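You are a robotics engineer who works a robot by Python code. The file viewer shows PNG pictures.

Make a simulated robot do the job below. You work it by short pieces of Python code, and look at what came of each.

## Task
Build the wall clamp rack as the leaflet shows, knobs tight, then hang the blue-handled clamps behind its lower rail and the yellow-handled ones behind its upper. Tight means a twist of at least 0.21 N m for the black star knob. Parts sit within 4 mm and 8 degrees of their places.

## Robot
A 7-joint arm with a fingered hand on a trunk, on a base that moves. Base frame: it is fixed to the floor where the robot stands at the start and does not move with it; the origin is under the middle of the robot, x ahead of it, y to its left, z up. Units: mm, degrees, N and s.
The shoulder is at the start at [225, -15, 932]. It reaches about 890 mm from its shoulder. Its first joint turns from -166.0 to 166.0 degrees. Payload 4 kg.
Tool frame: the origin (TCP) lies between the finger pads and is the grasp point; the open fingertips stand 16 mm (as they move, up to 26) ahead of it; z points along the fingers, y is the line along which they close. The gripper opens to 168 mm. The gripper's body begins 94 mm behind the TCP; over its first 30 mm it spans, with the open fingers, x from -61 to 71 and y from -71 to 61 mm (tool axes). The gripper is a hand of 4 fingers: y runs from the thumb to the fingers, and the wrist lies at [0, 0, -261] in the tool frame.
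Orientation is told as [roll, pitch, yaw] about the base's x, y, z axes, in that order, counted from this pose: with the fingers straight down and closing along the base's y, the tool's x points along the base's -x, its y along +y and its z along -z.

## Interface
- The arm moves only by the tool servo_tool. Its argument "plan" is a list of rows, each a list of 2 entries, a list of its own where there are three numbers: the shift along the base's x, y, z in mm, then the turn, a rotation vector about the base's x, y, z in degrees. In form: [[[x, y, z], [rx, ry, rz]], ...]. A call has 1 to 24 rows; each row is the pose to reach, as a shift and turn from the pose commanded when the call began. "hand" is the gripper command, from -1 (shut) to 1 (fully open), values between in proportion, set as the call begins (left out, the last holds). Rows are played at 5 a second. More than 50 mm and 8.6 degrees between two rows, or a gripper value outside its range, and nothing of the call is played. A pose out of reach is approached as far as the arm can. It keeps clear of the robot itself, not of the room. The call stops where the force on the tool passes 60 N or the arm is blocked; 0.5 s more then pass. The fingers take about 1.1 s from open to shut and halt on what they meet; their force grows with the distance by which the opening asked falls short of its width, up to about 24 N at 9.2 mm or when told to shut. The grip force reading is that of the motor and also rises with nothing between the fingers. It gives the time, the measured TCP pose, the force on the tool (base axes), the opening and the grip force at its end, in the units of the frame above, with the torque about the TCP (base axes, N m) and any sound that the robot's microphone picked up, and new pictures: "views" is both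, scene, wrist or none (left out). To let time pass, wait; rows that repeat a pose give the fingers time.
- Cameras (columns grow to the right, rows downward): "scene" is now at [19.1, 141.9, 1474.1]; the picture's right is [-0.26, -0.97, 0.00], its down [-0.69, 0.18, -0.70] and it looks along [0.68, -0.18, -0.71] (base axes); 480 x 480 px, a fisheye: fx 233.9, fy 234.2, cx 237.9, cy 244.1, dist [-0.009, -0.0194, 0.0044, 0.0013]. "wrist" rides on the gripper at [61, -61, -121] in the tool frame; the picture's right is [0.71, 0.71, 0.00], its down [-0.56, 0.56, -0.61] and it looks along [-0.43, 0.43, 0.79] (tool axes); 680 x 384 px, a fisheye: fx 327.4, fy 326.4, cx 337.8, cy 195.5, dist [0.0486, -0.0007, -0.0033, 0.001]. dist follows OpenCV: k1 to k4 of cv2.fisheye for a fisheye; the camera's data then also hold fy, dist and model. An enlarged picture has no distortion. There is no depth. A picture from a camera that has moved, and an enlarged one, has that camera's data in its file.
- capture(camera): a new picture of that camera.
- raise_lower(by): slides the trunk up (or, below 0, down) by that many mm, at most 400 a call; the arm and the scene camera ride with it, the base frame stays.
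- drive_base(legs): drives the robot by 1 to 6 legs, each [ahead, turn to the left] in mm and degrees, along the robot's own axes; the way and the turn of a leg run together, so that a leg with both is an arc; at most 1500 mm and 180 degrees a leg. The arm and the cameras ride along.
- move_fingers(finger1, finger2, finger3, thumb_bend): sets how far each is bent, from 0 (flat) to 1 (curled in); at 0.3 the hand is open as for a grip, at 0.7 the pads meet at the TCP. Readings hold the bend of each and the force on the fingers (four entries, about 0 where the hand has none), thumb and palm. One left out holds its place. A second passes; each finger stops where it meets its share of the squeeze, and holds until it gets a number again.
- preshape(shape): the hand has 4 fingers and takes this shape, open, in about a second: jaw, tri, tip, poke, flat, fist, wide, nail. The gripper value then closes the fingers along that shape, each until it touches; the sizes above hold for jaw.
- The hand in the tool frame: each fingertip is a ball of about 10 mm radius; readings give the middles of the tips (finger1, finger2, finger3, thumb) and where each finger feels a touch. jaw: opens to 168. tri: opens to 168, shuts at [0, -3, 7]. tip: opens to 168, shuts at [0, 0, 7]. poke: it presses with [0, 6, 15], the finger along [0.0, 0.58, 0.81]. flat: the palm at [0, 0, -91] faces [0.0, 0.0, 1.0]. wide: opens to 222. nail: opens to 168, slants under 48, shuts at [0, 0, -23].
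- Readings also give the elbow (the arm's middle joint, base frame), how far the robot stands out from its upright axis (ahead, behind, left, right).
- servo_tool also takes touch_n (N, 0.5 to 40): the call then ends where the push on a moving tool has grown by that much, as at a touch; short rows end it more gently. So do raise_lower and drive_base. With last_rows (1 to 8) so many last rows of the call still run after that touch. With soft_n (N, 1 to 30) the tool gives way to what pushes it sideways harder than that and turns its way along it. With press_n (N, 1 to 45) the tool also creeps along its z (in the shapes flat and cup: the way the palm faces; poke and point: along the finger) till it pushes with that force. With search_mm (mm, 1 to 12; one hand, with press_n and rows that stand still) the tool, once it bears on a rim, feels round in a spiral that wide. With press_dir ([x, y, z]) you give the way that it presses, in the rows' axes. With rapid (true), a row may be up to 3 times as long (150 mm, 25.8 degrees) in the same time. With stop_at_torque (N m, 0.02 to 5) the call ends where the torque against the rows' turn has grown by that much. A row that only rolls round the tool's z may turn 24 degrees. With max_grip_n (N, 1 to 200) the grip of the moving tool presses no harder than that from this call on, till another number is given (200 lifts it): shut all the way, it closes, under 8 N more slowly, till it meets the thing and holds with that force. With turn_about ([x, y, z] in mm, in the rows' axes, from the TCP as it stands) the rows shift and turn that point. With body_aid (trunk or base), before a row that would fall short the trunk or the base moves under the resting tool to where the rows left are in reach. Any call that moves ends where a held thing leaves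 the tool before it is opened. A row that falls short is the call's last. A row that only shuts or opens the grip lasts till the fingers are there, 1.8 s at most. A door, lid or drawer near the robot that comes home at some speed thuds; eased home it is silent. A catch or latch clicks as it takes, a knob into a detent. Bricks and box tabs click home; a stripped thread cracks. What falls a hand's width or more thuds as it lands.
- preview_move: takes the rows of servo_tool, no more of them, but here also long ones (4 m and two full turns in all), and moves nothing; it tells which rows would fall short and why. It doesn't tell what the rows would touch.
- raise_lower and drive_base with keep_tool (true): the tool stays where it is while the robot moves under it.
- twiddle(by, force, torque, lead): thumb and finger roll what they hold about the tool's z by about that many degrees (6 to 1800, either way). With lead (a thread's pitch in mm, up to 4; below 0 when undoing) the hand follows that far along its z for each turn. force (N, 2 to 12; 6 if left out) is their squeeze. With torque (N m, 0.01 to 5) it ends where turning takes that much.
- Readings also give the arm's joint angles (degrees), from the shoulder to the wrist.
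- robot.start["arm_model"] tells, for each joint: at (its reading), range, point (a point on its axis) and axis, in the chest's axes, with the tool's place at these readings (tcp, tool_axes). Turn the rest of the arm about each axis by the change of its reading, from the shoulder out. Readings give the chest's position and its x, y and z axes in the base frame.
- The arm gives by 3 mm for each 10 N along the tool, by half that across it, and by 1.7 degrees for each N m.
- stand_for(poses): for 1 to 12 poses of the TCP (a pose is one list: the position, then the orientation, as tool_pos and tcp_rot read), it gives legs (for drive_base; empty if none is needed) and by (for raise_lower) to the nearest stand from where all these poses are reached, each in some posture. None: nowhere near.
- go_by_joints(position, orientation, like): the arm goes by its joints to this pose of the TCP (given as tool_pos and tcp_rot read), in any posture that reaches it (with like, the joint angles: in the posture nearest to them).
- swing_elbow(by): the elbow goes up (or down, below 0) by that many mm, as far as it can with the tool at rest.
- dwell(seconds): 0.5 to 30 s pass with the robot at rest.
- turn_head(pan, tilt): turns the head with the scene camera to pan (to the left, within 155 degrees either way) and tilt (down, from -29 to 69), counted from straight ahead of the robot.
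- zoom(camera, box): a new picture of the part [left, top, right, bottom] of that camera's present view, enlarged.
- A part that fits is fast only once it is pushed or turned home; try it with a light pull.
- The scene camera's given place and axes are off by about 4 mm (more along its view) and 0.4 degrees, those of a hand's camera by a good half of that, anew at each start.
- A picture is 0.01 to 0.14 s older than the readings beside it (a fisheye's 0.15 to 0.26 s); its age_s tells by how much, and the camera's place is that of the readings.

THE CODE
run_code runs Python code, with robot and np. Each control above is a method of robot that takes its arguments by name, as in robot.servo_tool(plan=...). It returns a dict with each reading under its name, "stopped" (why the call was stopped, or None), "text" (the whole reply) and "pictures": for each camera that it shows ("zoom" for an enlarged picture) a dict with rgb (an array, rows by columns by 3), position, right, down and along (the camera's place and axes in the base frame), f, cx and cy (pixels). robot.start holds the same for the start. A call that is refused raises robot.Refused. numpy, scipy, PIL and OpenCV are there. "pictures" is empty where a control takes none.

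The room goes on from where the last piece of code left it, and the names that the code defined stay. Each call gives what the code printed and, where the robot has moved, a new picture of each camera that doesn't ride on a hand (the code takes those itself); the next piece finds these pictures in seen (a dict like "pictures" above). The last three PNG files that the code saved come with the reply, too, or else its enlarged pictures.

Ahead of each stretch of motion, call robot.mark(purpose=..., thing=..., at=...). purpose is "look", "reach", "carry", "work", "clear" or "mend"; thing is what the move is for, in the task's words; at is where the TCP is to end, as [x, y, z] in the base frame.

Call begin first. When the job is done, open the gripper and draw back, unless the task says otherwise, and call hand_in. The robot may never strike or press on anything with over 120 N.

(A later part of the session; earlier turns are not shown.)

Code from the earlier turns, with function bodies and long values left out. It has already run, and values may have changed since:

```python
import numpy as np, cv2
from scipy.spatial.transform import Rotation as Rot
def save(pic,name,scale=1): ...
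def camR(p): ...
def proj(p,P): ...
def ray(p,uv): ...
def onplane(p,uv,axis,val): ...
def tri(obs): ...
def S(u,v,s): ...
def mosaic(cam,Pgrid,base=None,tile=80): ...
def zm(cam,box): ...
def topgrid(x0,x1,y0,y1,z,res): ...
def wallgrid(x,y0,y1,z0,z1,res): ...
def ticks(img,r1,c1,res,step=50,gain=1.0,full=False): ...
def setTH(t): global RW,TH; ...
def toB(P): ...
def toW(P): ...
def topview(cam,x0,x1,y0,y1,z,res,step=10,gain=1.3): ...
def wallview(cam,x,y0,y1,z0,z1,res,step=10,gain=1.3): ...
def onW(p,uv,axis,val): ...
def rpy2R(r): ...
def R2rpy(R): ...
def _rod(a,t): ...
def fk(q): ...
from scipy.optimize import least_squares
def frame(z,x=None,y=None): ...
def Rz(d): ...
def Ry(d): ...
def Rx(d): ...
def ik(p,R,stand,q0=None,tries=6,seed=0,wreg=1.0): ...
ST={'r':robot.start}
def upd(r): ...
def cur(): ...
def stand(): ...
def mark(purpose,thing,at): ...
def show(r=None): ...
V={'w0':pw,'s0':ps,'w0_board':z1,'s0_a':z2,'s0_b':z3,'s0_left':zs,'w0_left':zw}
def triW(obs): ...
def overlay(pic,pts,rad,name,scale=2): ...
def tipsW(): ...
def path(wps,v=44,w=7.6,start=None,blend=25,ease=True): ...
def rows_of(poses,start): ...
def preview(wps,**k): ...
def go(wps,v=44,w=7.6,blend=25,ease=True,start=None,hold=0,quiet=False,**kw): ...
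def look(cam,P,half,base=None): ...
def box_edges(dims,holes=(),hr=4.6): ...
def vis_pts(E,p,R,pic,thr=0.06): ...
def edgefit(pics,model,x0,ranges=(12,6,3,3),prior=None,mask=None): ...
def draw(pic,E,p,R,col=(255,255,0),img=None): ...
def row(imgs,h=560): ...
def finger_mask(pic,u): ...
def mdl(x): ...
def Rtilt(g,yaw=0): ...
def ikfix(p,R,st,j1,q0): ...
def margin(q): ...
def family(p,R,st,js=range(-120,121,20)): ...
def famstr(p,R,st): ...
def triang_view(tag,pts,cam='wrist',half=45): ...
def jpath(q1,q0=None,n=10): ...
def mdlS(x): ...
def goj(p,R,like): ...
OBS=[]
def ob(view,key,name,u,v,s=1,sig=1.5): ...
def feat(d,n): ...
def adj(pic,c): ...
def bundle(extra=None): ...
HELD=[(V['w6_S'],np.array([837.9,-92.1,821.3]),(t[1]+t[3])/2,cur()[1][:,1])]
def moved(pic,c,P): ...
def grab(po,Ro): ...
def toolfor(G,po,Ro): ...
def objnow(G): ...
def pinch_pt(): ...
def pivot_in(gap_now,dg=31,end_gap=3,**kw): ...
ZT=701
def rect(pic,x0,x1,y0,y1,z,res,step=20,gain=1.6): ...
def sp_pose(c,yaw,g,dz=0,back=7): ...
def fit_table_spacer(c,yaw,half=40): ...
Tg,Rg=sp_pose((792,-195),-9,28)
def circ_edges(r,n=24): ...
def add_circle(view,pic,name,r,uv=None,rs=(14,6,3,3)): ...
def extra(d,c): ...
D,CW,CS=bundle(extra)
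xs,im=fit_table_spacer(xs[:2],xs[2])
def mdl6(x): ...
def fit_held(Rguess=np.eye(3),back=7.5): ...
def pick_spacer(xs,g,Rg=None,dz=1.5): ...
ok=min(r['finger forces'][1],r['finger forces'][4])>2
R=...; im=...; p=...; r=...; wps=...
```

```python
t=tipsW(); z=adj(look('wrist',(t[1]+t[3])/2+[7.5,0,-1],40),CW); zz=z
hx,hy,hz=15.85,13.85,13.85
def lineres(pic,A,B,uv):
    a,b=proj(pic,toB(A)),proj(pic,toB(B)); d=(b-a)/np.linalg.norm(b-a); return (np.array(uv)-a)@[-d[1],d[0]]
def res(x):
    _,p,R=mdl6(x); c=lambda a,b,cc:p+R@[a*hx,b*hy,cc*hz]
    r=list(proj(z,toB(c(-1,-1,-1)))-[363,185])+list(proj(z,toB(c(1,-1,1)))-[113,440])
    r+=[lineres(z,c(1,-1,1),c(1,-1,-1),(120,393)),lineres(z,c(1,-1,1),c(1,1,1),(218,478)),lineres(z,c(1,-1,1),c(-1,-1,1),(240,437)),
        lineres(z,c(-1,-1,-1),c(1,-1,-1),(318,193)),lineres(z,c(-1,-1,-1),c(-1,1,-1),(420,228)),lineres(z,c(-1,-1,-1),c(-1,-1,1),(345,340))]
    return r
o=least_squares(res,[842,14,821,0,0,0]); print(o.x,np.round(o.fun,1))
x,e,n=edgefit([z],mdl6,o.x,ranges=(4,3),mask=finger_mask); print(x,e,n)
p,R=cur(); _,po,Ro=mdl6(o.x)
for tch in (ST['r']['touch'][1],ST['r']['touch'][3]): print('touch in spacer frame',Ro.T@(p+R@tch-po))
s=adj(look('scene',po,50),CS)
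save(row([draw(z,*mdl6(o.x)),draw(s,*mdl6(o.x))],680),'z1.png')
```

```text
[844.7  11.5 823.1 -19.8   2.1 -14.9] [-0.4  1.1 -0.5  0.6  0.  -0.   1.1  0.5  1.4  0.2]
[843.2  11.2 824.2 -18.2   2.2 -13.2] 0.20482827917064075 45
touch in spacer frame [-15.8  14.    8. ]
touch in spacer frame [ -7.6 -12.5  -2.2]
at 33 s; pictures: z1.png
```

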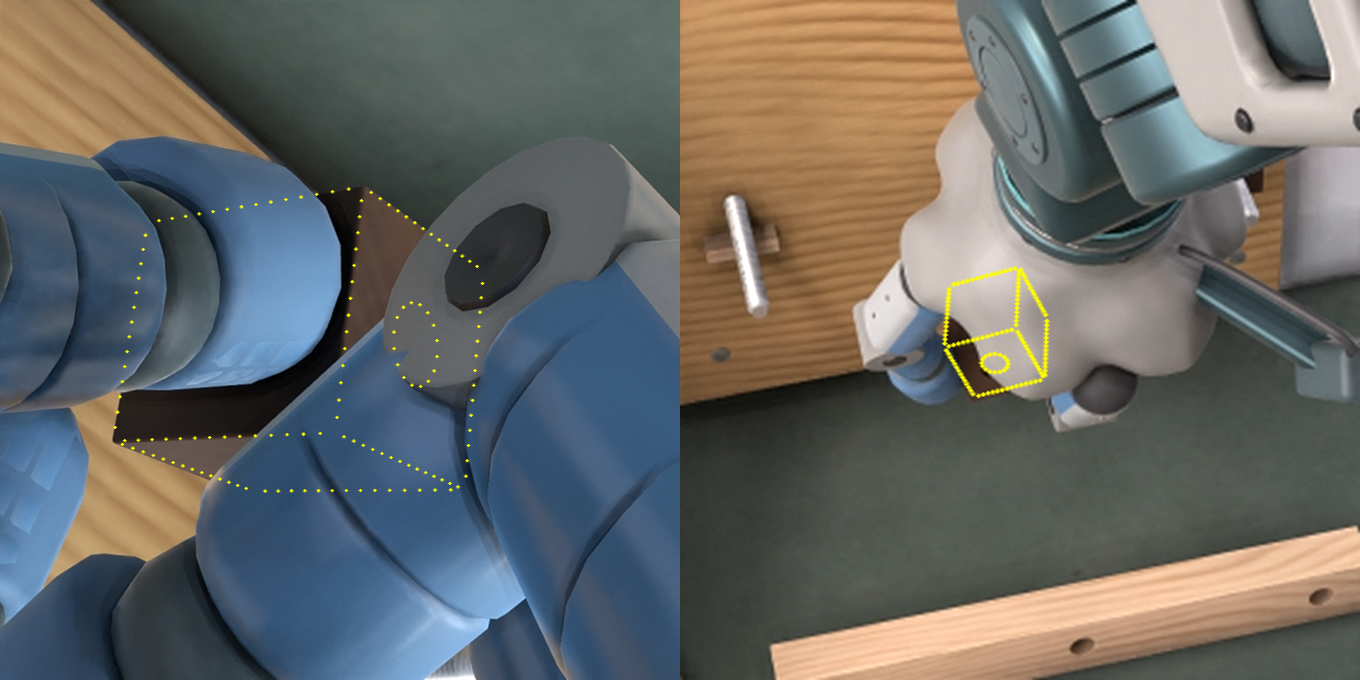

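```python
p,R=cur(); T1=p+R@ST['r']['touch'][1]; T2=p+R@ST['r']['touch'][3]
def pri(x):
    _,po,Ro=mdl6(x); a=Ro.T@(T1-po); b=Ro.T@(T2-po)
    return np.r_[(a[1]+b[1])*2,np.array(res(x))*0.7]
x,e,n=edgefit([z],mdl6,o.x,ranges=(4,3),mask=finger_mask,prior=pri); print(x,e,n)
G=grab(*mdl6(x)[1:])
tip=feat(D,'lL'); I3=Rz(0.2); print(tip)
a1=toolfor(G,tip+[-16-5,0,0],I3); a0=toolfor(G,tip+[-16-22,0,0],I3); print(a1[0],a1[1][:,2])
def handpts(p,R,tips=None):
    tips=np.array(ST['r']['fingertips'] if tips is None else tips); pts=[]
    for t_,d in zip(tips,[(1,0),(0,1),(-1,0),(0,-1)]):
        d=np.array([*d,0.]); r_=t_@d; b=np.array([47,-91.]); tp=np.array([r_,t_[2]]); L=np.linalg.norm(tp-b); u=(tp-b)/L
        a_=(57**2-54**2+L*L)/(2*L); h_=np.sqrt(max(57**2-a_**2,0)); kn=b+a_*u+h_*np.array([u[1],-u[0]])
        for s in np.linspace(0,1,5):
            for A,B,rad in((b,kn,13),(kn,tp,11)):
                q=A+(B-A)*s; pts.append([*(d*q[0]+[0,0,q[1]]),rad])
        pts.append([*(d*45+[0,0,-112]),20])
    pts+=[[66,-66,-130,20],[0,0,-150,48],[0,0,-190,45],[0,0,-261,62]]
    pts=np.array(pts); return p+pts[:,:3]@R.T,pts[:,3]
def leafdist(P):
    # wedge in X'-z, side at Y'=148
    n1=np.array([-0.878,0.479]); d1=(P[:,[0,2]]-[731,701])@n1
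    n2=np.array([0.98,0.19]); d2=(P[:,[0,2]]-[925,701])@n2
    dd=np.maximum(np.maximum(d1,d2),P[:,2]-975); dy=np.maximum(147-P[:,1],P[:,1]-575)
    return np.where((dd>0)&(dy>0),np.hypot(dd,dy),np.maximum(dd,dy))
def clear(p,R,tips=None):
    P,rad=handpts(p,R,tips); return 'leaf %.0f board %.0f table %.0f'%((leafdist(P)-rad).min(),(944-P[:,0]-rad).min(),(P[:,2]-rad-701).min())
print(clear(*a0),clear(*a1),clear(*toolfor(G,tip+[16,0,0],I3)))
preview([a0,a1])
```

```text
[843.3  11.2 824.1 -18.4   2.2 -13.4] 0.26729157965176875 55
[880.8  94.  820.6]
[853.2  74.6 818.4] [ 0.5  0.4 -0.8]
leaf 19 board 53 table 107 leaf 17 board 36 table 107 leaf 17 board -1 table 107
5 rows; every row is in reach
fingertips at the last pose, as now bent (base frame): [[835.0, 173.0, 873.0], [826.0, 234.0, 820.0], [872.0, 202.0, 834.0], [835.0, 193.0, 819.0]]
at 33 s; pictures: scene
```

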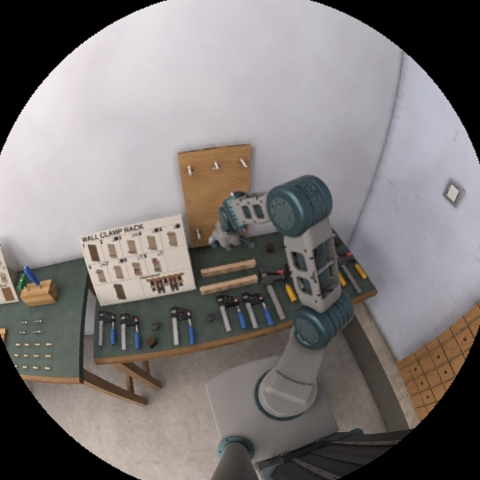

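```python
mark('carry','spacer',toolfor(G,tip+[46,0,0],I3)[0])
r=go([a0,a1],v=35,blend=12,hold=1)
po,Ro=objnow(G); z=adj(look('wrist',po,40),CW)
x0=np.r_[po,Rot.from_matrix(Ro).as_rotvec(degrees=True)]
x,e,n=edgefit([z],mdl6,x0,ranges=(6,3),mask=finger_mask,prior=lambda y:(y-x0)*0.7); print(x,x-x0,e,n)
if abs(x-x0)[:3].max()<1.5:
    a2=toolfor(G,tip+[-16+18,0,0],I3)
    r=go([a2],v=4,ease=False,touch_n=3.0); print(objnow(G)[0]-tip+[16,0,0])
s=adj(look('scene',tip+[10,0,0],60),CS)
save(row([draw(z,*mdl6(x)),s['rgb']],560),'z1.png')
```

```text
t 34.9 stop: None | W [853.6  74.9 817.3] z [ 0.455  0.385 -0.803] x [-0.859 -0.047 -0.509] | F [-1.1  0.7 -0.2] T [0.   0.02 0.  ]
   w 42.5 gf 12.4 bend [1.0, 0.54, 0.55, 0.77] ff [0.1, 12.5, 0.0, 0.1, 12.5, 0.0] q [ 46. -58.  33. 104. -16.   9. -79.]
   tips [[-24.1, 0.3, -52.4], [0.5, 40.1, 14.5], [-40.5, 0.3, 7.2], [0.0, 1.3, 0.2]]
    {'touch': [None, [0.2, 37.1, 3.8], None, [0.4, 7.2, 3.2]], "joints allow a turn about the tool's z of": [260.0, -90.0]}
   err [ 0.4  0.3 -1.1] deg [ 0.3 -0.2  0. ]
[858.7  93.1 820.6  -0.8   0.8   1.4] [-1.5 -1.2  1.  -1.1  1.   1.2] 0.7249612383424616 43
at 35 s; pictures: scene, z1.png
```

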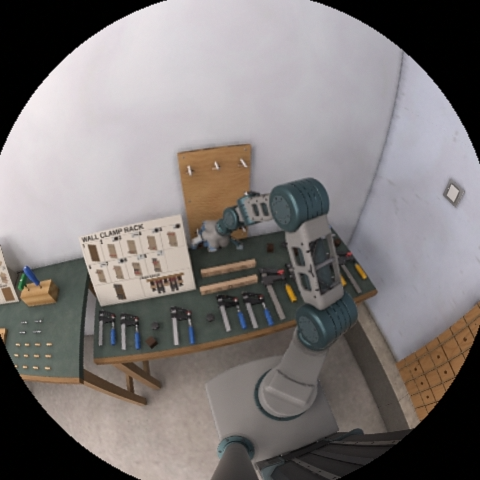

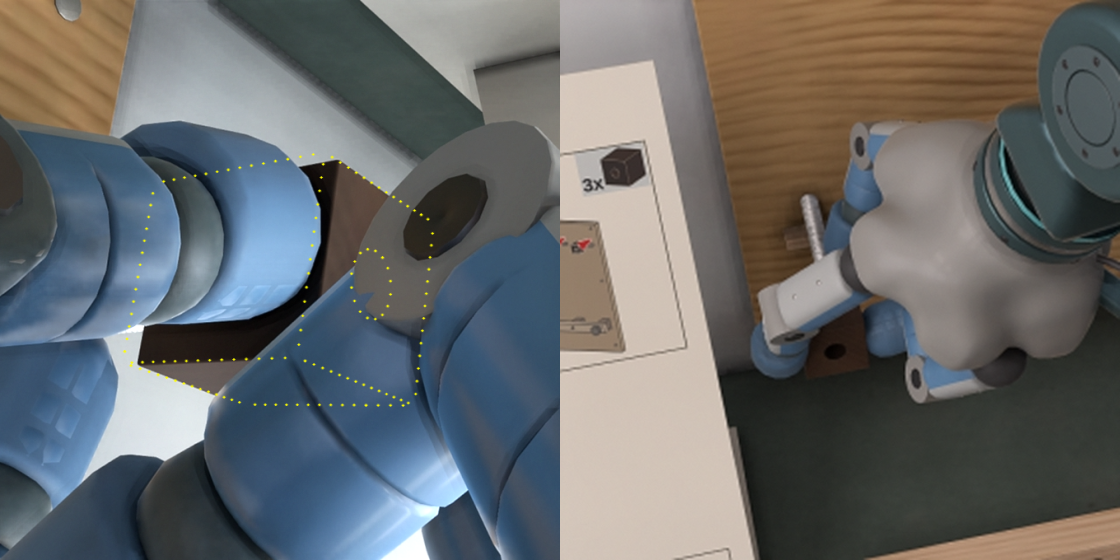

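```python
po,Ro=objnow(G); z=adj(look('wrist',po,40),CW); s=adj(look('scene',po+[15,0,0],40),CS)
x0=np.r_[po,Rot.from_matrix(Ro).as_rotvec(degrees=True)]
p,R=cur(); T1=p+R@ST['r']['touch'][1]; T2=p+R@ST['r']['touch'][3]
def pri(x):
    _,po,Ro=mdl6(x); a=Ro.T@(T1-po); b=Ro.T@(T2-po)
    return np.r_[(a[1]+b[1])*2,(x-x0)*0.2]
x,e,n=edgefit([z],mdl6,x0+[-1,1,-1,0,0,0],ranges=(25,12,6,3),mask=finger_mask,prior=pri); print(x,x-x0,e,n)
im=draw(s,*mdl6(x))
for dx in (0,62):
    for a in np.linspace(0,6.28,16):
        u=proj(s,toB(tip+[dx,4*np.cos(a),4*np.sin(a)])); cv2.circle(im,(int(u[0]),int(u[1])),1,(255,0,0),-1)
save(row([draw(z,*mdl6(x)),im],680),'z1.png')
```

```text
[859.3  97.  820.4   1.2   0.3   1.5] [-0.9  2.6  0.8  0.9  0.5  1.3] 0.152141585797267 53
at 35 s; pictures: z1.png
```

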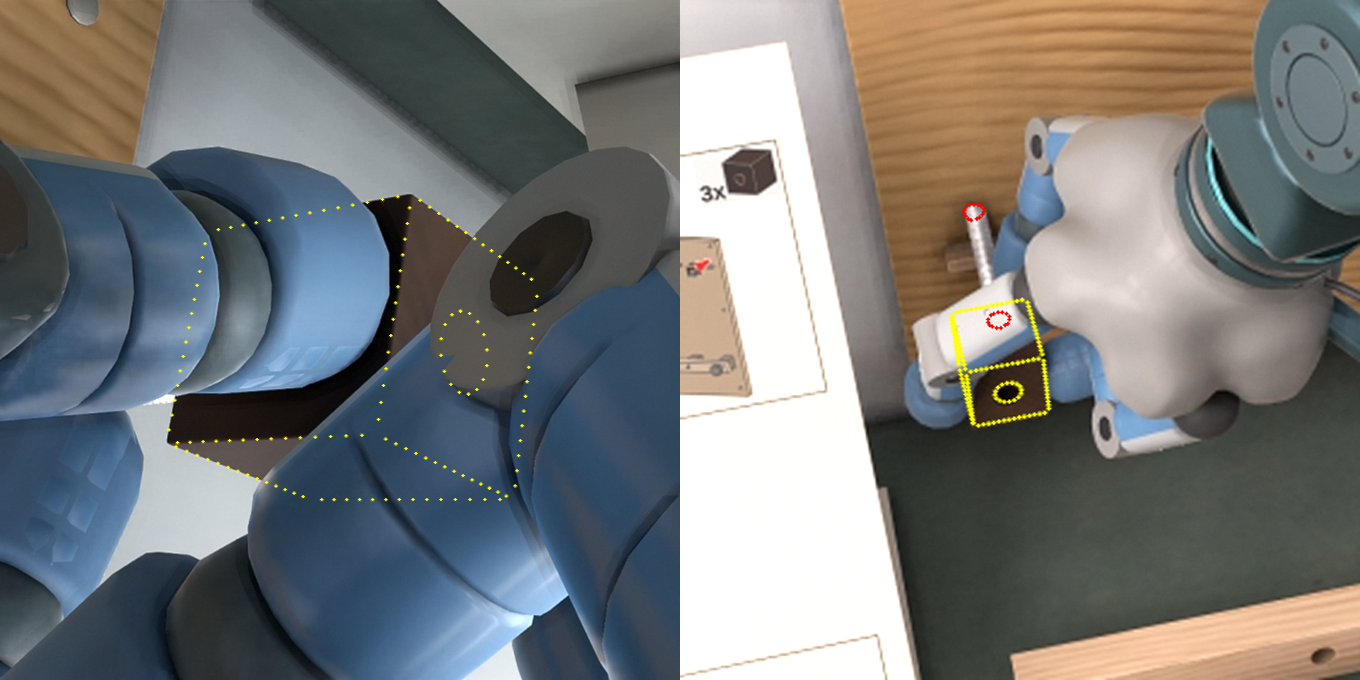

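```python
G=grab(*mdl6(x)[1:])
a1=toolfor(G,tip+[-16-3,0,0.2],I3); a2=toolfor(G,tip+[-16+20,0,0.2],I3)
r=go([a1],v=4,hold=1,quiet=True); print(objnow(G)[0]-tip+[16,0,0])
r=go([a2],v=4,ease=False,touch_n=3.0); print(objnow(G)[0]-tip+[16,0,0])
```

```text
[-2.1  0.2  1.7]
t 37.3 stop: None | W [877.2  71.8 818.2] z [ 0.468  0.357 -0.809] x [-0.858 -0.036 -0.512] | F [0.5 0.3 1.5] T [ 0.03 -0.    0.  ]
   w 41.9 gf 12.4 bend [1.0, 0.54, 0.55, 0.78] ff [0.0, 12.8, 0.1, 0.1, 12.9, 0.0] q [ 43. -55.  35. 100. -15.  11. -78.]
   tips [[-24.1, 0.3, -52.4], [0.5, 40.1, 14.5], [-40.5, 0.3, 7.2], [0.0, 1.3, 0.2]]
    {'touch': [None, [0.3, 37.2, 2.0], None, [0.1, 7.4, 2.1]], "joints allow a turn about the tool's z of": [260.0, -90.0]}
   err [-1.4 -0.2  0. ] deg [ 0.   0.  -0.1]
[18.6 -0.2  0.2]
at 37 s; pictures: scene
```

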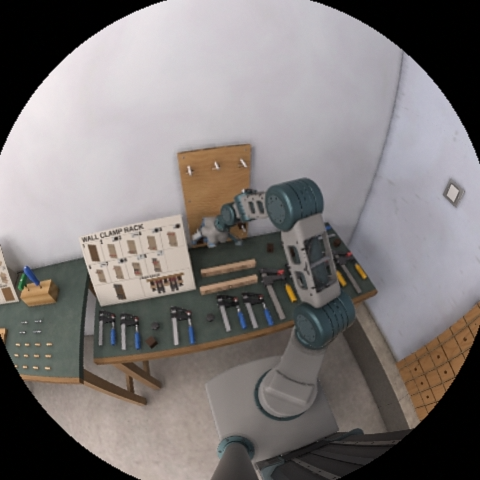

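```python
def pivot_in(L,dg,l=None,lead=4,tail=0):
    p,R=cur(); l=pinch_pt() if l is None else np.array(l); c=p+R@l; ax=R[:,1]; wps=[]
    for s in np.linspace(0,1,9)[1:]:
        a=dg*np.clip((s*L-lead)/(L-lead-tail),0,1)
        Rn=Rot.from_rotvec(-ax*a,degrees=True).as_matrix()@R
        wps.append((c+I3@[s*L,0,0]-Rn@l,Rn))
    return wps
wps=pivot_in(32,50,l=(0,22,2.5))
for w_ in wps[1::2]: print(clear(*w_),w_[1][:,2])
print(clear(wps[-1][0]+[12,0,0],wps[-1][1])); preview(wps,v=8,w=5,blend=0)
```

```text
leaf 19 board 12 table 106 [ 0.6  0.4 -0.7]
leaf 18 board 10 table 100 [ 0.7  0.3 -0.6]
leaf 17 board 9 table 65 [ 0.9  0.3 -0.4]
leaf 15 board 10 table 30 [ 1.   0.3 -0.1]
leaf 15 board -2 table 30
12 rows; every row is in reach
fingertips at the last pose, as now bent (base frame): [[848.0, 172.0, 846.0], [889.0, 238.0, 826.0], [905.0, 191.0, 855.0], [889.0, 198.0, 817.0]]
at 37 s; pictures: scene
```

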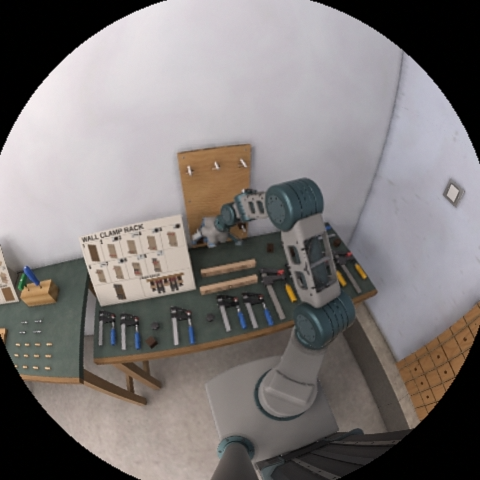

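```python
wps=pivot_in(31,42,l=(0,22,2.5)); print(clear(*wps[-1]))
r=go(wps,v=8,w=5,blend=0,touch_n=6.0)
r=upd(robot.move_fingers(finger3=0.6)); show()
po=tip+[-16+49.6,0,0]; z=adj(look('wrist',po,40),CW); s=adj(look('scene',po,40),CS)
x0=np.r_[po,0,0,0]
x,e,n=edgefit([z,s],mdl6,x0,ranges=(15,8,4,3),mask=finger_mask,prior=lambda y:(y-x0)*[.2,3,3,.1,2,2]); print(x,e,n)
save(row([draw(z,*mdl6(x)),draw(s,*mdl6(x))],600),'z1.png'); print(clear(*cur()))
```

```text
leaf 16 board 6 table 49
t 39.9 stop: None | W [907.3  72.3 816. ] z [ 0.922  0.289 -0.257] x [-0.323  0.211 -0.923] | F [-2.3 -0.3 -0.8] T [-0.01  0.05  0.04]
   w 40.6 gf 11.7 bend [1.0, 0.54, 0.55, 0.8] ff [0.0, 12.0, 0.0, 0.0, 12.4, 0.1] q [ 47. -73.  51. 113.  16. -58. -56.]
   tips [[-24.1, 0.3, -52.4], [0.5, 40.1, 14.5], [-40.5, 0.3, 7.2], [0.3, 4.0, -2.1]]
    {'touch': [None, [-0.3, 35.4, 7.0], None, [0.3, 8.1, 1.0]], "joints allow a turn about the tool's z of": [320.0, -110.0]}
   err [ 0.3  0.2 -0.8] deg [-0.1 -0.1 -0. ]
t 41.2 stop: None | W [908.   76.9 818.4] z [ 0.922  0.293 -0.253] x [-0.32   0.212 -0.923] | F [0.2 4.9 0.9] T [0.   0.03 0.03]
   w 47.8 gf 5.9 bend [1.0, 0.57, 0.6, 0.71] ff [0.0, 8.7, 0.1, 0.1, 3.5, 0.0] q [ 46. -73.  51. 113.  17. -58. -56.]
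   tips [[-24.1, 0.3, -52.4], [0.2, 33.5, 13.5], [-30.2, 0.5, 7.0], [0.0, -8.3, 6.2]]
    {'mean force': [-0.77, 4.47, 1.52], 'touch': [None, [0.2, 27.6, 11.4], None, [0.0, 0.6, 6.5]]}
[912.4  95.1 820.6  -2.6   1.    4.8] 1.0992836560402681 109
leaf 14 board 9 table 50
at 41 s; pictures: scene, z1.png
```

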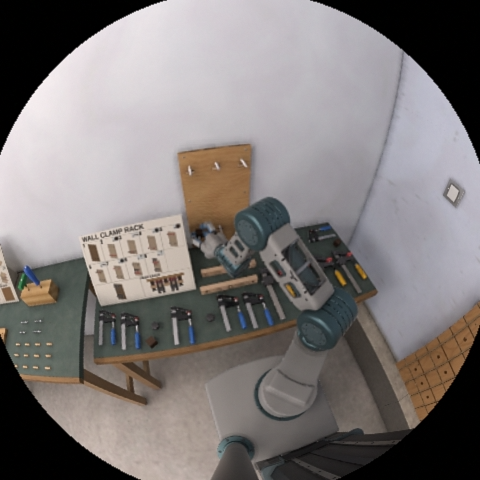

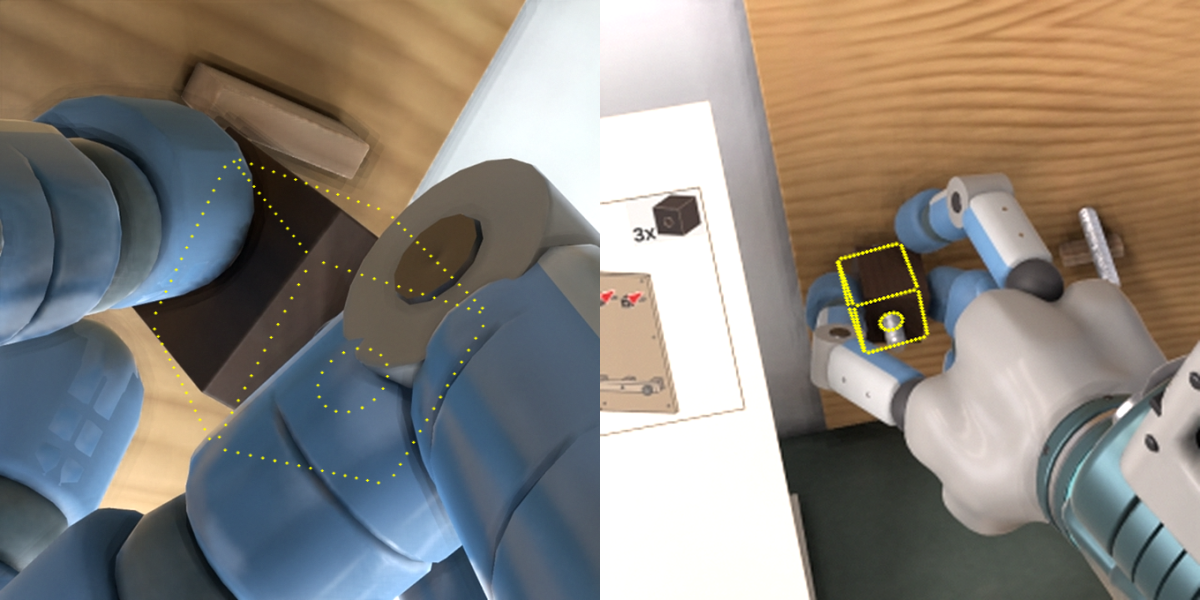

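```python
r=upd(robot.dwell(seconds=0.5)); show()
def fit_on_stud(name,xg,rolls=(-24,-16,-8,0,8,16,24),cams=('wrist','scene')):
    tp=feat(D,name); po=np.array([xg,tp[1],tp[2]]); pics=[adj(look(c,po,40),CW if c=='wrist' else CS) for c in cams]; best=None
    for a in rolls:
        x0=np.r_[po,a,0,0]
        x,e,n=edgefit(pics,mdl6,x0,ranges=(20,10,5,3),mask=finger_mask,prior=lambda y:(y-x0)*[.1,2,2,.02,2,2])
        if best is None or e/n**2<best[1]/best[2]**2: best=(x,e,n)
    print(name,best); return best[0],row([draw(q,*mdl6(best[0])) for q in pics],560)
x,im=fit_on_stud('lL',913); save(im,'z1.png')
```

```text
t 41.7 stop: None | W [908.2  75.5 818.2] z [ 0.923  0.29  -0.254] x [-0.32   0.21  -0.924] | F [ 1.8  3.9 -0.3] T [0.   0.01 0.1 ]
   w 45.9 gf 7.6 bend [1.0, 0.56, 0.6, 0.73] ff [0.1, 9.8, 0.0, 0.1, 6.1, 0.0] q [ 47. -73.  52. 113.  17. -58. -56.]
   tips [[-24.1, 0.3, -52.4], [-0.6, 35.8, 13.0], [-30.2, 0.5, 7.0], [-0.5, -4.2, 4.5]]
    {'mean force': [0.03, 4.18, 0.91], 'touch': [None, [0.2, 30.5, 11.2], None, [0.0, 1.2, 4.6]]}
lL (array([913.2,  93.6, 820.5,  18.8,  -2.6,  -0. ]), 0.8204525175898141, 123)
at 42 s; pictures: scene, z1.png
```

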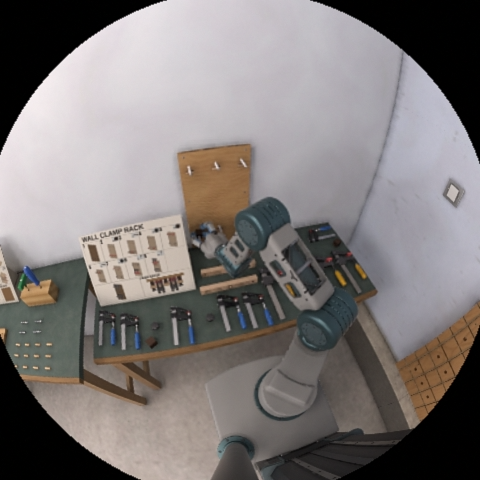

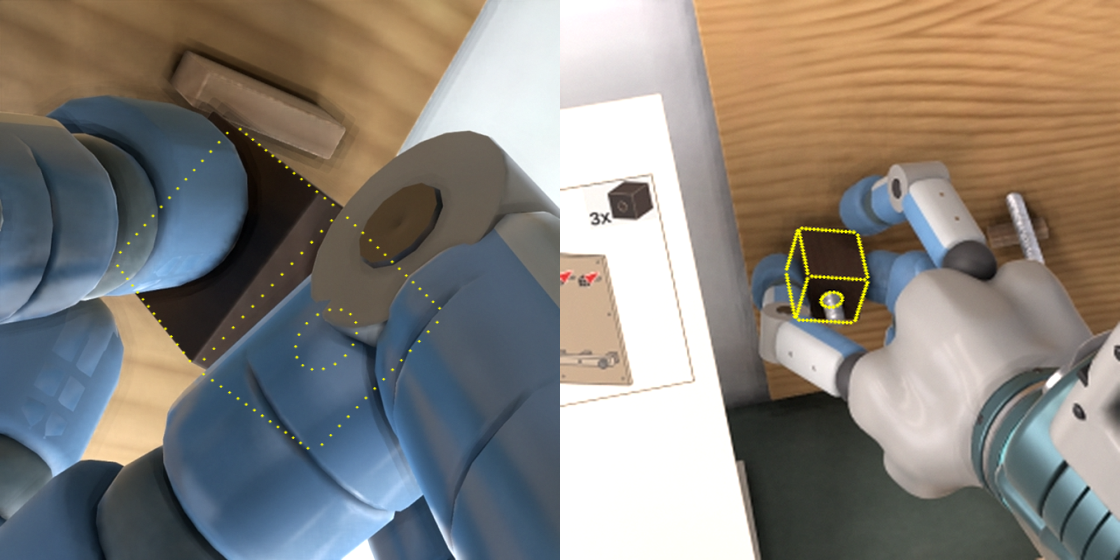

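```python
def about(pose,c,axis,deg):
    Q=Rot.from_rotvec(np.array(axis,float)*deg,degrees=True).as_matrix(); return np.array(c)+Q@(pose[0]-c),Q@pose[1]
st=ST['cmd']; wps=[about(st,tip,I3[:,0],a) for a in (-6,-12,-19)]
print(clear(*wps[-1]),clear(wps[-1][0]+[15,0,0],wps[-1][1]))
mark('mend','spacer',wps[-1][0])
r=go(wps,start=st,w=5,blend=0,hold=2)
x,im=fit_on_stud('lL',913,rolls=(-8,0,8)); save(im,'z1.png')
```

```text
leaf 10 board 10 table 87 leaf 10 board -5 table 87
t 43.3 stop: None | W [907.6  74.9 825.3] z [ 0.921  0.192 -0.339] x [-0.325 -0.101 -0.94 ] | F [ 0.3  3.9 -0.3] T [-0.01  0.01  0.06]
   w 45.3 gf 7.6 bend [1.0, 0.56, 0.6, 0.74] ff [0.0, 9.6, 0.1, 0.1, 5.7, 0.1] q [ 42. -74.  46. 115.  29. -47. -63.]
   tips [[-24.1, 0.3, -52.4], [-0.6, 35.8, 13.0], [-30.2, 0.5, 7.0], [-0.2, -4.5, 3.2]]
    {'mean force': [0.51, 3.65, -0.76], 'touch': [None, [-0.1, 30.9, 12.5], None, [0.2, 3.3, 4.9]], "joints allow a turn about the tool's z of": [250.0, -110.0]}
   err [0.5 2.8 1.1] deg [-0.   0.1  0.2]
lL (array([912.9,  93. , 821.4,  -5.7,  -2.1,  -0.1]), 0.15307556867705463, 120)
at 43 s; pictures: scene, z1.png
```

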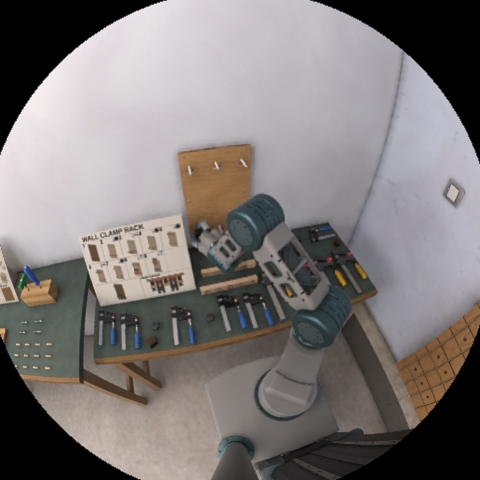

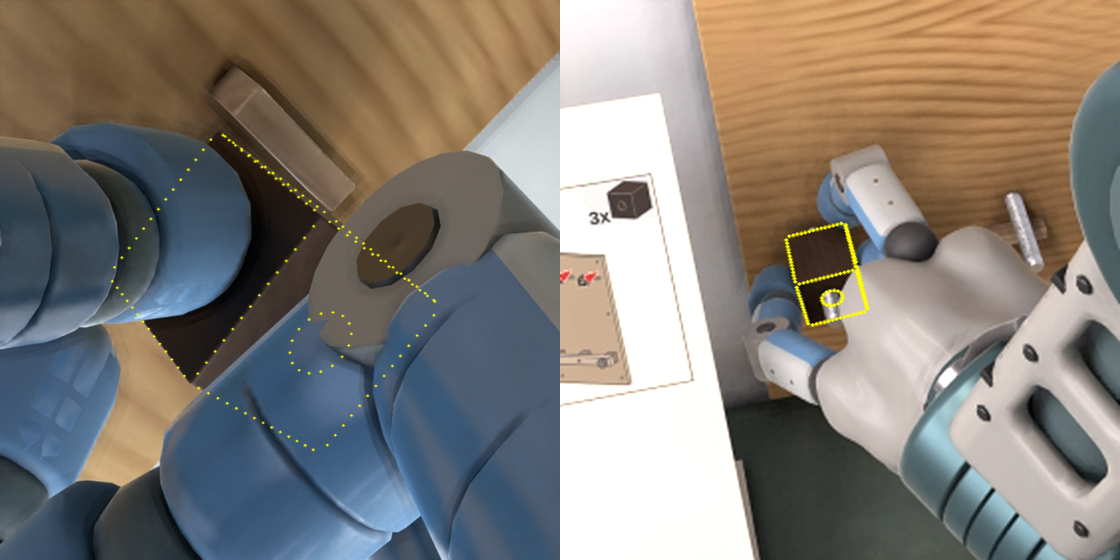

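```python
st=ST['cmd']; q=(st[0]+[0,3,0],st[1]); q=about(q,tip,I3[:,0],3.5)
c=q[0]+q[1]@[0,17,8.5]; q=about(q,c,-q[1][:,1],8); q=(q[0]+[4,0,0],q[1]); print(clear(*q))
mark('work','spacer',q[0]+[12,0,0])
r=go([q],start=st,v=3,w=4,hold=1)
x,im=fit_on_stud('lL',917,rolls=(-4,0,4))
if abs(x[3])<3.5:
    r=go([(q[0]+[17,0,0],q[1])],start=q,v=3,ease=False,touch_n=3.0)
    x,im=fit_on_stud('lL',928,rolls=(-4,0,4))
save(im,'z1.png')
```

```text
leaf 8 board 10 table 59
t 44.7 stop: None | W [911.9  76.3 821.8] z [ 0.958  0.213 -0.195] x [-0.195 -0.019 -0.981] | F [ 0.3 -0.1 -0.8] T [-0.03  0.    0.01]
   w 44.9 gf 7.6 bend [1.0, 0.57, 0.6, 0.75] ff [0.0, 7.3, 0.0, 0.1, 7.7, 0.0] q [ 45. -80.  57. 110.  43. -57. -46.]
   tips [[-24.1, 0.3, -52.4], [-0.4, 33.5, 13.3], [-30.2, 0.5, 7.0], [-0.3, -3.2, 3.7]]
    {'touch': [None, [0.1, 31.2, 12.6], None, [0.6, 4.1, 3.8]], "joints allow a turn about the tool's z of": [250.0, -170.0]}
   err [ 1.2  1.4 -0.1] deg [-0.4  0.1  0. ]
lL (array([917.6,  93.4, 820. ,  -1.6,  -3.4,  -1.8]), 0.4710638259752299, 136)
t 46.2 stop: stopped in row 5: the force on the tool changed by as much as was asked; the commanded pose now lies on the row's line, as far along as the tool got | W [920.7  80.  822.4] z [ 0.957  0.218 -0.189] x [-0.19  -0.018 -0.982] | F [-1.   4.6 -0.9] T [ 0.01 -0.04  0.01]
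   w 52.1 gf 2.8 bend [1.0, 0.59, 0.6, 0.7] ff [0.0, 4.8, 0.6, 0.1, 0.1, 0.0] q [ 43. -77.  57. 109.  40. -57. -49.]
   tips [[-24.1, 0.3, -52.4], [0.0, 30.7, 12.5], [-30.2, 0.5, 7.0], [-0.6, -12.7, 8.7]]
    {'touch': [None, [0.1, 26.5, 11.1], [-31.3, -6.1, 18.1], None], "joints allow a turn about the tool's z of": [250.0, -140.0], 'stopped in row 5': "the force on the tool changed by as much as was asked; the commanded pose now lies on the row's line, as far along as the tool got"}
   err [-7.   5.2  0.5] deg [-0.2 -0.1  0.3]
lL (array([926.7,  93.5, 820.4,   2.7,  -2.6,   0.2]), 0.461485527377428, 138)
at 46 s; pictures: scene, z1.png
```

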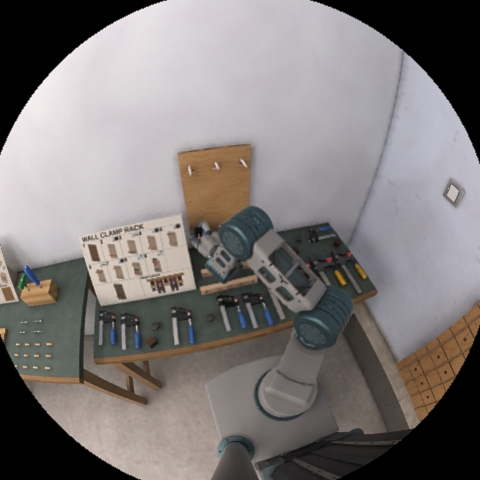

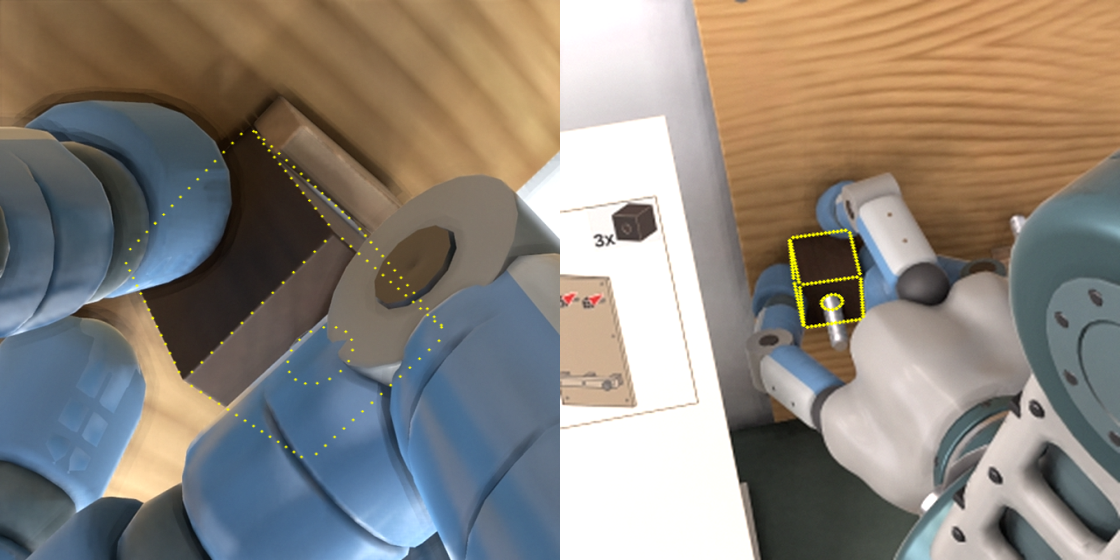

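```python
mark('clear','spacer',cur()[0]+[-60,-5,0])
r=upd(robot.move_fingers(finger2=0.56,thumb_bend=0.565,finger3=0.555)); show(); print(clear(*cur()))
Tg,Rg=sp_pose((851,-213),-18,35,1.5); p,R=cur()
wps=[(p+[-62,-3,0],R),(p+[-95,-60,25],Rtilt(60,5)),(Tg+[-12,3,75],Rg)]
print([clear(*q) for q in path(wps)]); preview(wps+[(Tg,Rg)])
```

```text
t 47.5 stop: None | W [918.9  78.5 825.2] z [ 0.958  0.217 -0.188] x [-0.187 -0.026 -0.982] | F [-6.5  4.4  4.8] T [-0.33 -0.08 -0.15]
   w 60.6 gf 6.7 bend [1.0, 0.56, 0.55, 0.53] ff [0.0, 0.0, 2.8, 0.0, 10.4, 0.0] q [ 44. -78.  57. 109.  41. -57. -49.]
   tips [[-24.1, 0.3, -52.4], [-0.5, 36.8, 11.9], [-41.1, 0.0, 7.4], [0.6, -42.6, 5.1]]
    {'mean force': [-3.21, 2.88, 1.88], 'touch': [None, None, [-42.7, -6.2, 17.9], [-5.8, -44.0, 15.9]]}
leaf 3 board -1 table 63
['leaf 4 board 20 table 63', 'leaf 9 board 60 table 67', 'leaf 28 board 70 table 93', 'leaf 48 board 77 table 119', 'leaf 75 board 81 table 129', 'leaf 111 board 78 table 119', 'leaf 148 board 76 table 110', 'leaf 187 board 73 table 100', 'leaf 227 board 72 table 90', 'leaf 259 board 71 table 82', 'leaf 274 board 70 table 78']
13 rows; every row is in reach
fingertips at the last pose, as now bent (base frame): [[852.0, -93.0, 778.0], [876.0, -59.0, 712.0], [899.0, -101.0, 739.0], [857.0, -137.0, 717.0]]
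at 47 s; pictures: scene
```

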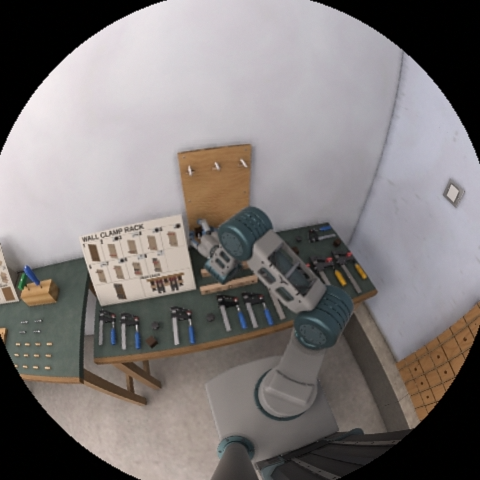

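```python
wps=[(p+[-62,1,2],R),(p+[-95,-60,25],Rtilt(60,5)),(Tg+[-12,3,75],Rg)]
mark('reach','spacer',wps[-1][0])
r=go(wps,hold=1,blend=18)
xs,im=fit_table_spacer((851,-213),-18)
x,im2=fit_on_stud('lL',928,rolls=(0,),cams=('scene',))
V['w10_K3']=look('wrist',(842,-280,712),35); V['w10_Y2']=look('wrist',(715,-280,712),75)
save(row([im,im2,V['w10_K3']['rgb']],450),'z1.png')
```

```text
t 48.2 stop: stopped in row 2: the held thing left the tool; the commanded pose is now the measured one | W [918.6  76.7 825.3] z [ 0.959  0.21  -0.191] x [-0.188 -0.031 -0.982] | F [-0.5  2.4 -0.9] T [ 0.01 -0.    0.02]
   w 56.9 gf 0.6 bend [1.0, 0.56, 0.55, 0.6] ff [0.0, 1.4, 0.0, 0.0, 0.1, 0.1] q [ 43. -78.  57. 109.  42. -57. -48.]
   tips [[-24.1, 0.3, -52.4], [0.2, 35.7, 11.3], [-40.0, 0.2, 7.7], [0.0, -33.6, 8.7]]
    {'touch': [None, [0.5, 28.9, 11.2], None, None], "joints allow a turn about the tool's z of": [250.0, -140.0], 'stopped in row 2': 'the held thing left the tool; the commanded pose is now the measured one'}
   err [ 91.7 282.7  25.6] deg [ -1.7 -44.5  28.5]
Traceback (most recent call last):
  File "code55", line 5, in <module>
    xs,im=fit_table_spacer((851,-213),-18)
          ~~~~~~~~~~~~~~~~^^^^^^^^^^^^^^^^
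  File "code41", line 7, in fit_table_spacer
    z=adj(look('wrist',(c[0],c[1],ZT+14),half),CW)
          ~~~~^^^^^^^^^^^^^^^^^^^^^^^^^^^^^^^^
Refused: -57.17678395164307 is not a number from 0 to 680
at 48 s; pictures: scene
```

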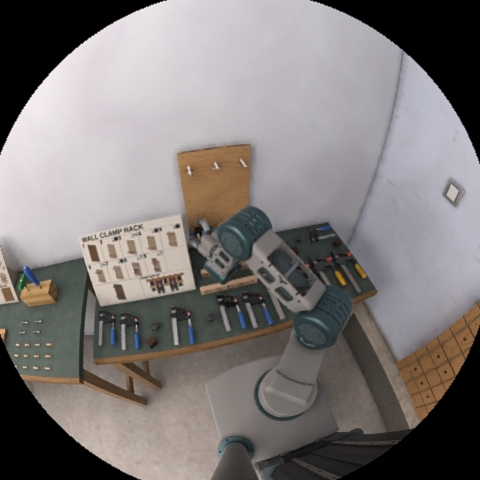

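```python
p,R=cur()
mark('clear','spacer',p+[-60,1,0])
r=go([(p+[-1,2.2,0],R),(p+[-20,1.5,0],R)],v=8,blend=0,ease=False)
p2,_=cur()
wps=[(p+[-62,-3,1],R),(p+[-95,-60,25],Rtilt(60,5)),(Tg+[-12,3,75],Rg)]
if not r['stopped']:
    mark('reach','spacer',wps[-1][0])
    r=go(wps,hold=1,blend=18)
    xs,im=fit_table_spacer((851,-213),-18)
    x,im2=fit_on_stud('lL',928,rolls=(0,),cams=('scene',))
    V['w10_K3']=look('wrist',(842,-280,712),35); V['w10_Y2']=look('wrist',(715,-280,712),75)
    save(row([im,im2,V['w10_K3']['rgb']],450),'z1.png')
```

```text
t 49.4 stop: None | W [898.4  79.7 825.1] z [ 0.959  0.21  -0.192] x [-0.19  -0.029 -0.981] | F [ 0.2 -0.5 -0.8] T [-0.02  0.    0.03]
   w 59.7 gf 0.0 bend [1.0, 0.54, 0.55, 0.56] ff [0.1, 0.0, 0.1, 0.0, 0.0, 0.1] q [ 46. -84.  57. 111.  49. -56. -41.]
   tips [[-24.1, 0.3, -52.4], [0.2, 40.5, 10.4], [-41.3, -0.1, 6.9], [-0.3, -39.3, 6.6]]
    {"joints allow a turn about the tool's z of": [250.0, -170.0]}
   err [-0.2  1.5 -0.2] deg [ 0.1  0.1 -0. ]
t 52.0 stop: None | W [ 826.2 -206.5  798.6] z [ 0.544 -0.176 -0.82 ] x [-0.78   0.252 -0.572] | F [ 0.3  0.4 -0.5] T [ 0.02 -0.    0.  ]
   w 59.1 gf 0.0 bend [1.0, 0.56, 0.55, 0.56] ff [0.1, 0.0, 0.0, 0.1, 0.1, 0.0] q [ 55. -56.  28. 117.  10.   1. -75.]
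   tips [[-24.1, 0.3, -52.4], [0.0, 38.7, 7.0], [-41.3, -0.1, 6.9], [-0.3, -39.3, 6.6]]
    {"joints allow a turn about the tool's z of": [260.0, -90.0]}
   err [-0.7 -0.4 -1.1] deg [0.  0.1 0.1]
spacer (array([ 853.6, -211.7,  -18.7,  714.5]), 0.5237271256879528, 143)
lL (array([923.3,  93.8, 820.7,   0.3,  -2.7,   1.7]), 0.20096233105251854, 120)
Traceback (most recent call last):
  File "code56", line 12, in <module>
    V['w10_K3']=look('wrist',(842,-280,712),35); V['w10_Y2']=look('wrist',(715,-280,712),75)
                                                             ~~~~^^^^^^^^^^^^^^^^^^^^^^^^^^^
Refused: -43.33171667251469 is not a number from 0 to 384
at 52 s; pictures: scene, 305_zoom.png, 307_zoom.png, 309_zoom.png
```

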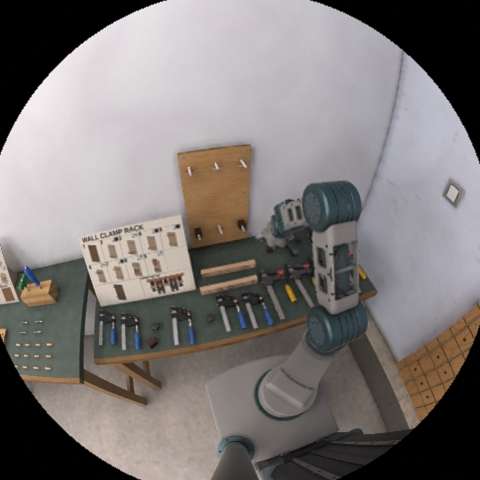

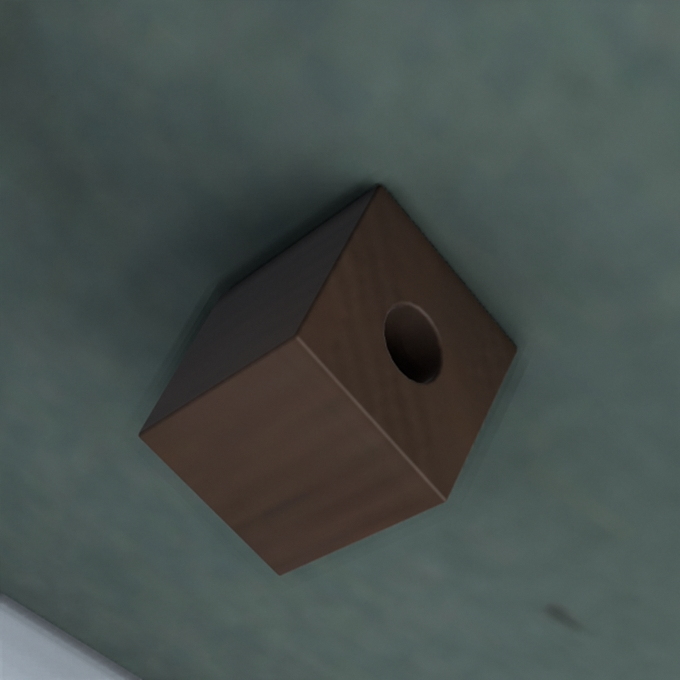

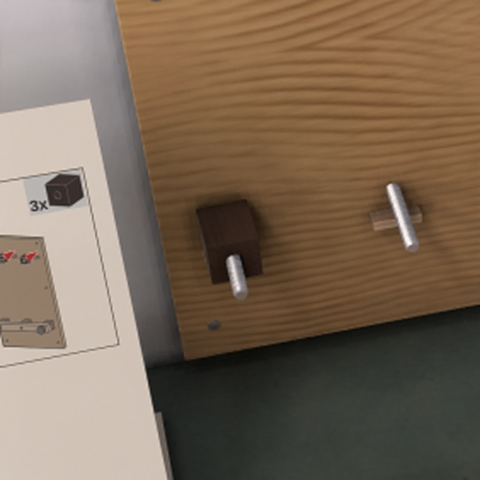

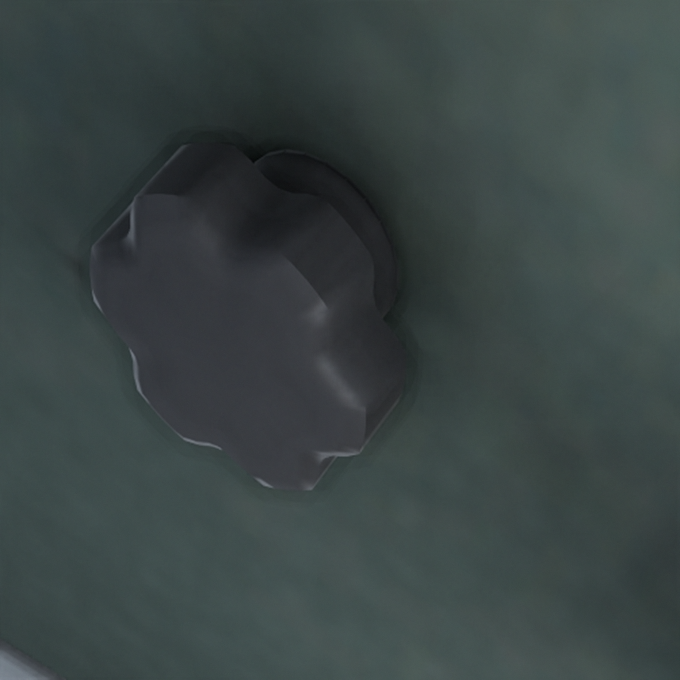

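```python
def pick_spacer(xs,g,dz=1.5,f2=0.72,th=0.62):
    Tg,R_=sp_pose(xs[:2],xs[2],g,dz)
    mark('reach','spacer',Tg)
    r=go([(Tg,R_)],v=32,hold=1,quiet=True); print('at',cur()[0]-Tg,toW(r['contact_force']))
    r=upd(robot.move_fingers(finger2=f2,thumb_bend=th)); show()
    return r
r=pick_spacer(xs,35)
```

```text
at [ 0.9 -0.6  0.5] [0.6 0.2 0.1]
t 54.8 stop: None | W [ 842.4 -208.6  725.6] z [ 0.542 -0.187 -0.819] x [-0.775  0.265 -0.574] | F [-0.4 -0.2  0.8] T [0.03 0.01 0.04]
   w 54.1 gf 1.9 bend [1.0, 0.66, 0.55, 0.62] ff [0.1, 1.7, 0.0, 0.0, 1.6, 0.0] q [ 54. -54.  42. 111.  11.  -7. -73.]
   tips [[-24.1, 0.3, -52.4], [0.6, 17.7, 7.8], [-41.3, -0.1, 6.9], [-0.1, -27.2, 7.0]]
    {'mean force': [-0.01, -0.09, -0.15], 'touch': [None, [0.1, 8.0, 9.0], None, [0.5, -19.1, 6.8]]}
at 55 s; pictures: scene
```

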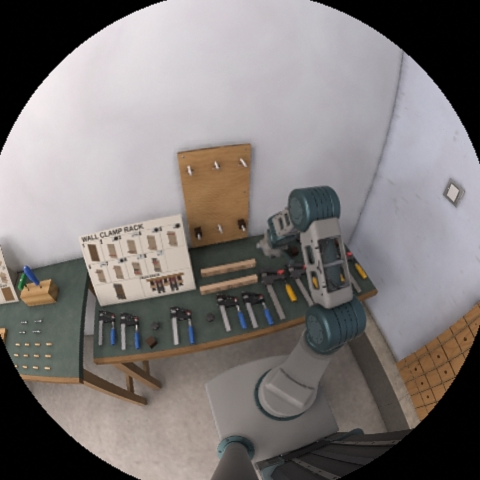

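```python
r=upd(robot.dwell(seconds=0.5)); show()
```

```text
t 55.3 stop: None | W [ 842.4 -208.6  725.7] z [ 0.542 -0.187 -0.819] x [-0.775  0.265 -0.574] | F [-0.7 -0.4  0.5] T [-0.02 -0.05  0.02]
   w 55.0 gf 4.7 bend [1.0, 0.67, 0.55, 0.62] ff [0.1, 4.6, 0.0, 0.0, 4.7, 0.1] q [ 54. -54.  42. 111.  11.  -7. -73.]
   tips [[-24.1, 0.3, -52.4], [-0.6, 14.5, 8.2], [-41.3, -0.1, 6.9], [0.8, -27.9, 7.6]]
    {'mean force': [0.31, 0.33, 0.32], 'touch': [None, [-0.3, 6.7, 7.7], None, [0.5, -20.5, 7.0]]}
at 55 s; pictures: scene
```

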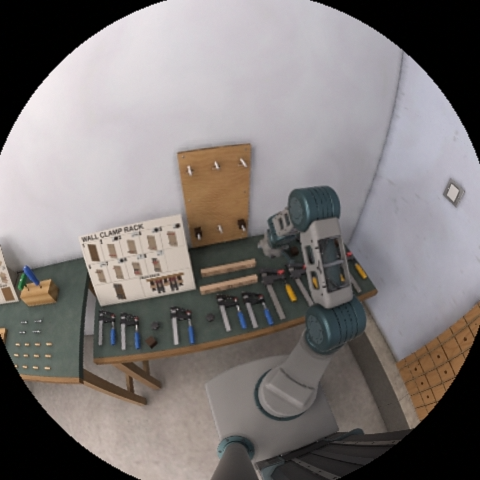

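```python
def carry_spacer(name,g,via=(),lift=55):
    p,R=cur(); tp=feat(D,name); Rn=Rtilt(g); l=pinch_pt()
    goal=tp+[-16-7.5-14,0,0.5]-Rn@l
    wps=[(p+[0,0,lift],R)]+list(via)+[(goal+[-12,0,0],Rn),(goal,Rn)]
    print([clear(*q) for q in path(wps)][::3]); 
    pr=preview(wps)
    if 'every row' not in pr['text']: return None
    mark('carry','spacer',goal); r=go(wps,hold=2)
    G,im=fit_held(); save(im,'z1.png',0.7); return G
G=carry_spacer('lM',35)
```

```text
['leaf 272 board 55 table 27', 'leaf 192 board 55 table 82', 'leaf 91 board 54 table 106']
8 rows; every row is in reach
fingertips at the last pose, as now bent (base frame): [[832.0, 122.0, 883.0], [845.0, 138.0, 821.0], [880.0, 129.0, 845.0], [851.0, 96.0, 821.0]]
t 57.2 stop: stopped in row 8: the force on the tool passed its limit at 68 N (the readings are from after the stop); the commanded pose is now the measured one | W [834.4 -89.7 807.8] z [ 0.528 -0.128 -0.84 ] x [-0.821  0.176 -0.543] | F [ 0.2 -0.8  0.1] T [0.09 0.01 0.09]
   w 56.7 gf 3.5 bend [1.0, 0.71, 0.54, 0.61] ff [0.0, 3.8, 0.0, 0.0, 3.9, 0.1] q [ 43. -59.  25. 118.  16.   7. -68.]
   tips [[-24.1, 0.3, -52.4], [0.2, 9.4, 4.5], [-41.9, 0.7, 6.1], [-0.3, -30.6, 8.1]]
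    {'touch': [None, [0.7, 3.1, 6.0], None, [0.2, -24.0, 7.6]], "joints allow a turn about the tool's z of": [250.0, -100.0], 'stops so far': '1, the hardest at 68 N', 'stopped in row 8': 'the force on the tool passed its limit at 68 N (the readings are from after the stop); the commanded pose is now the measured one'}
   err [-16.9 -95.5 -19.9] deg [ -0.4   2.2 -12.5]
held (array([843.4, -99.8, 803.9,   0.7,   2.7,   3.7]), 0.29492395860223675, 43) rel pinch [8.  1.1 1.2]
at 57 s; hardest force stop 68 N; pictures: scene, z1.png
```

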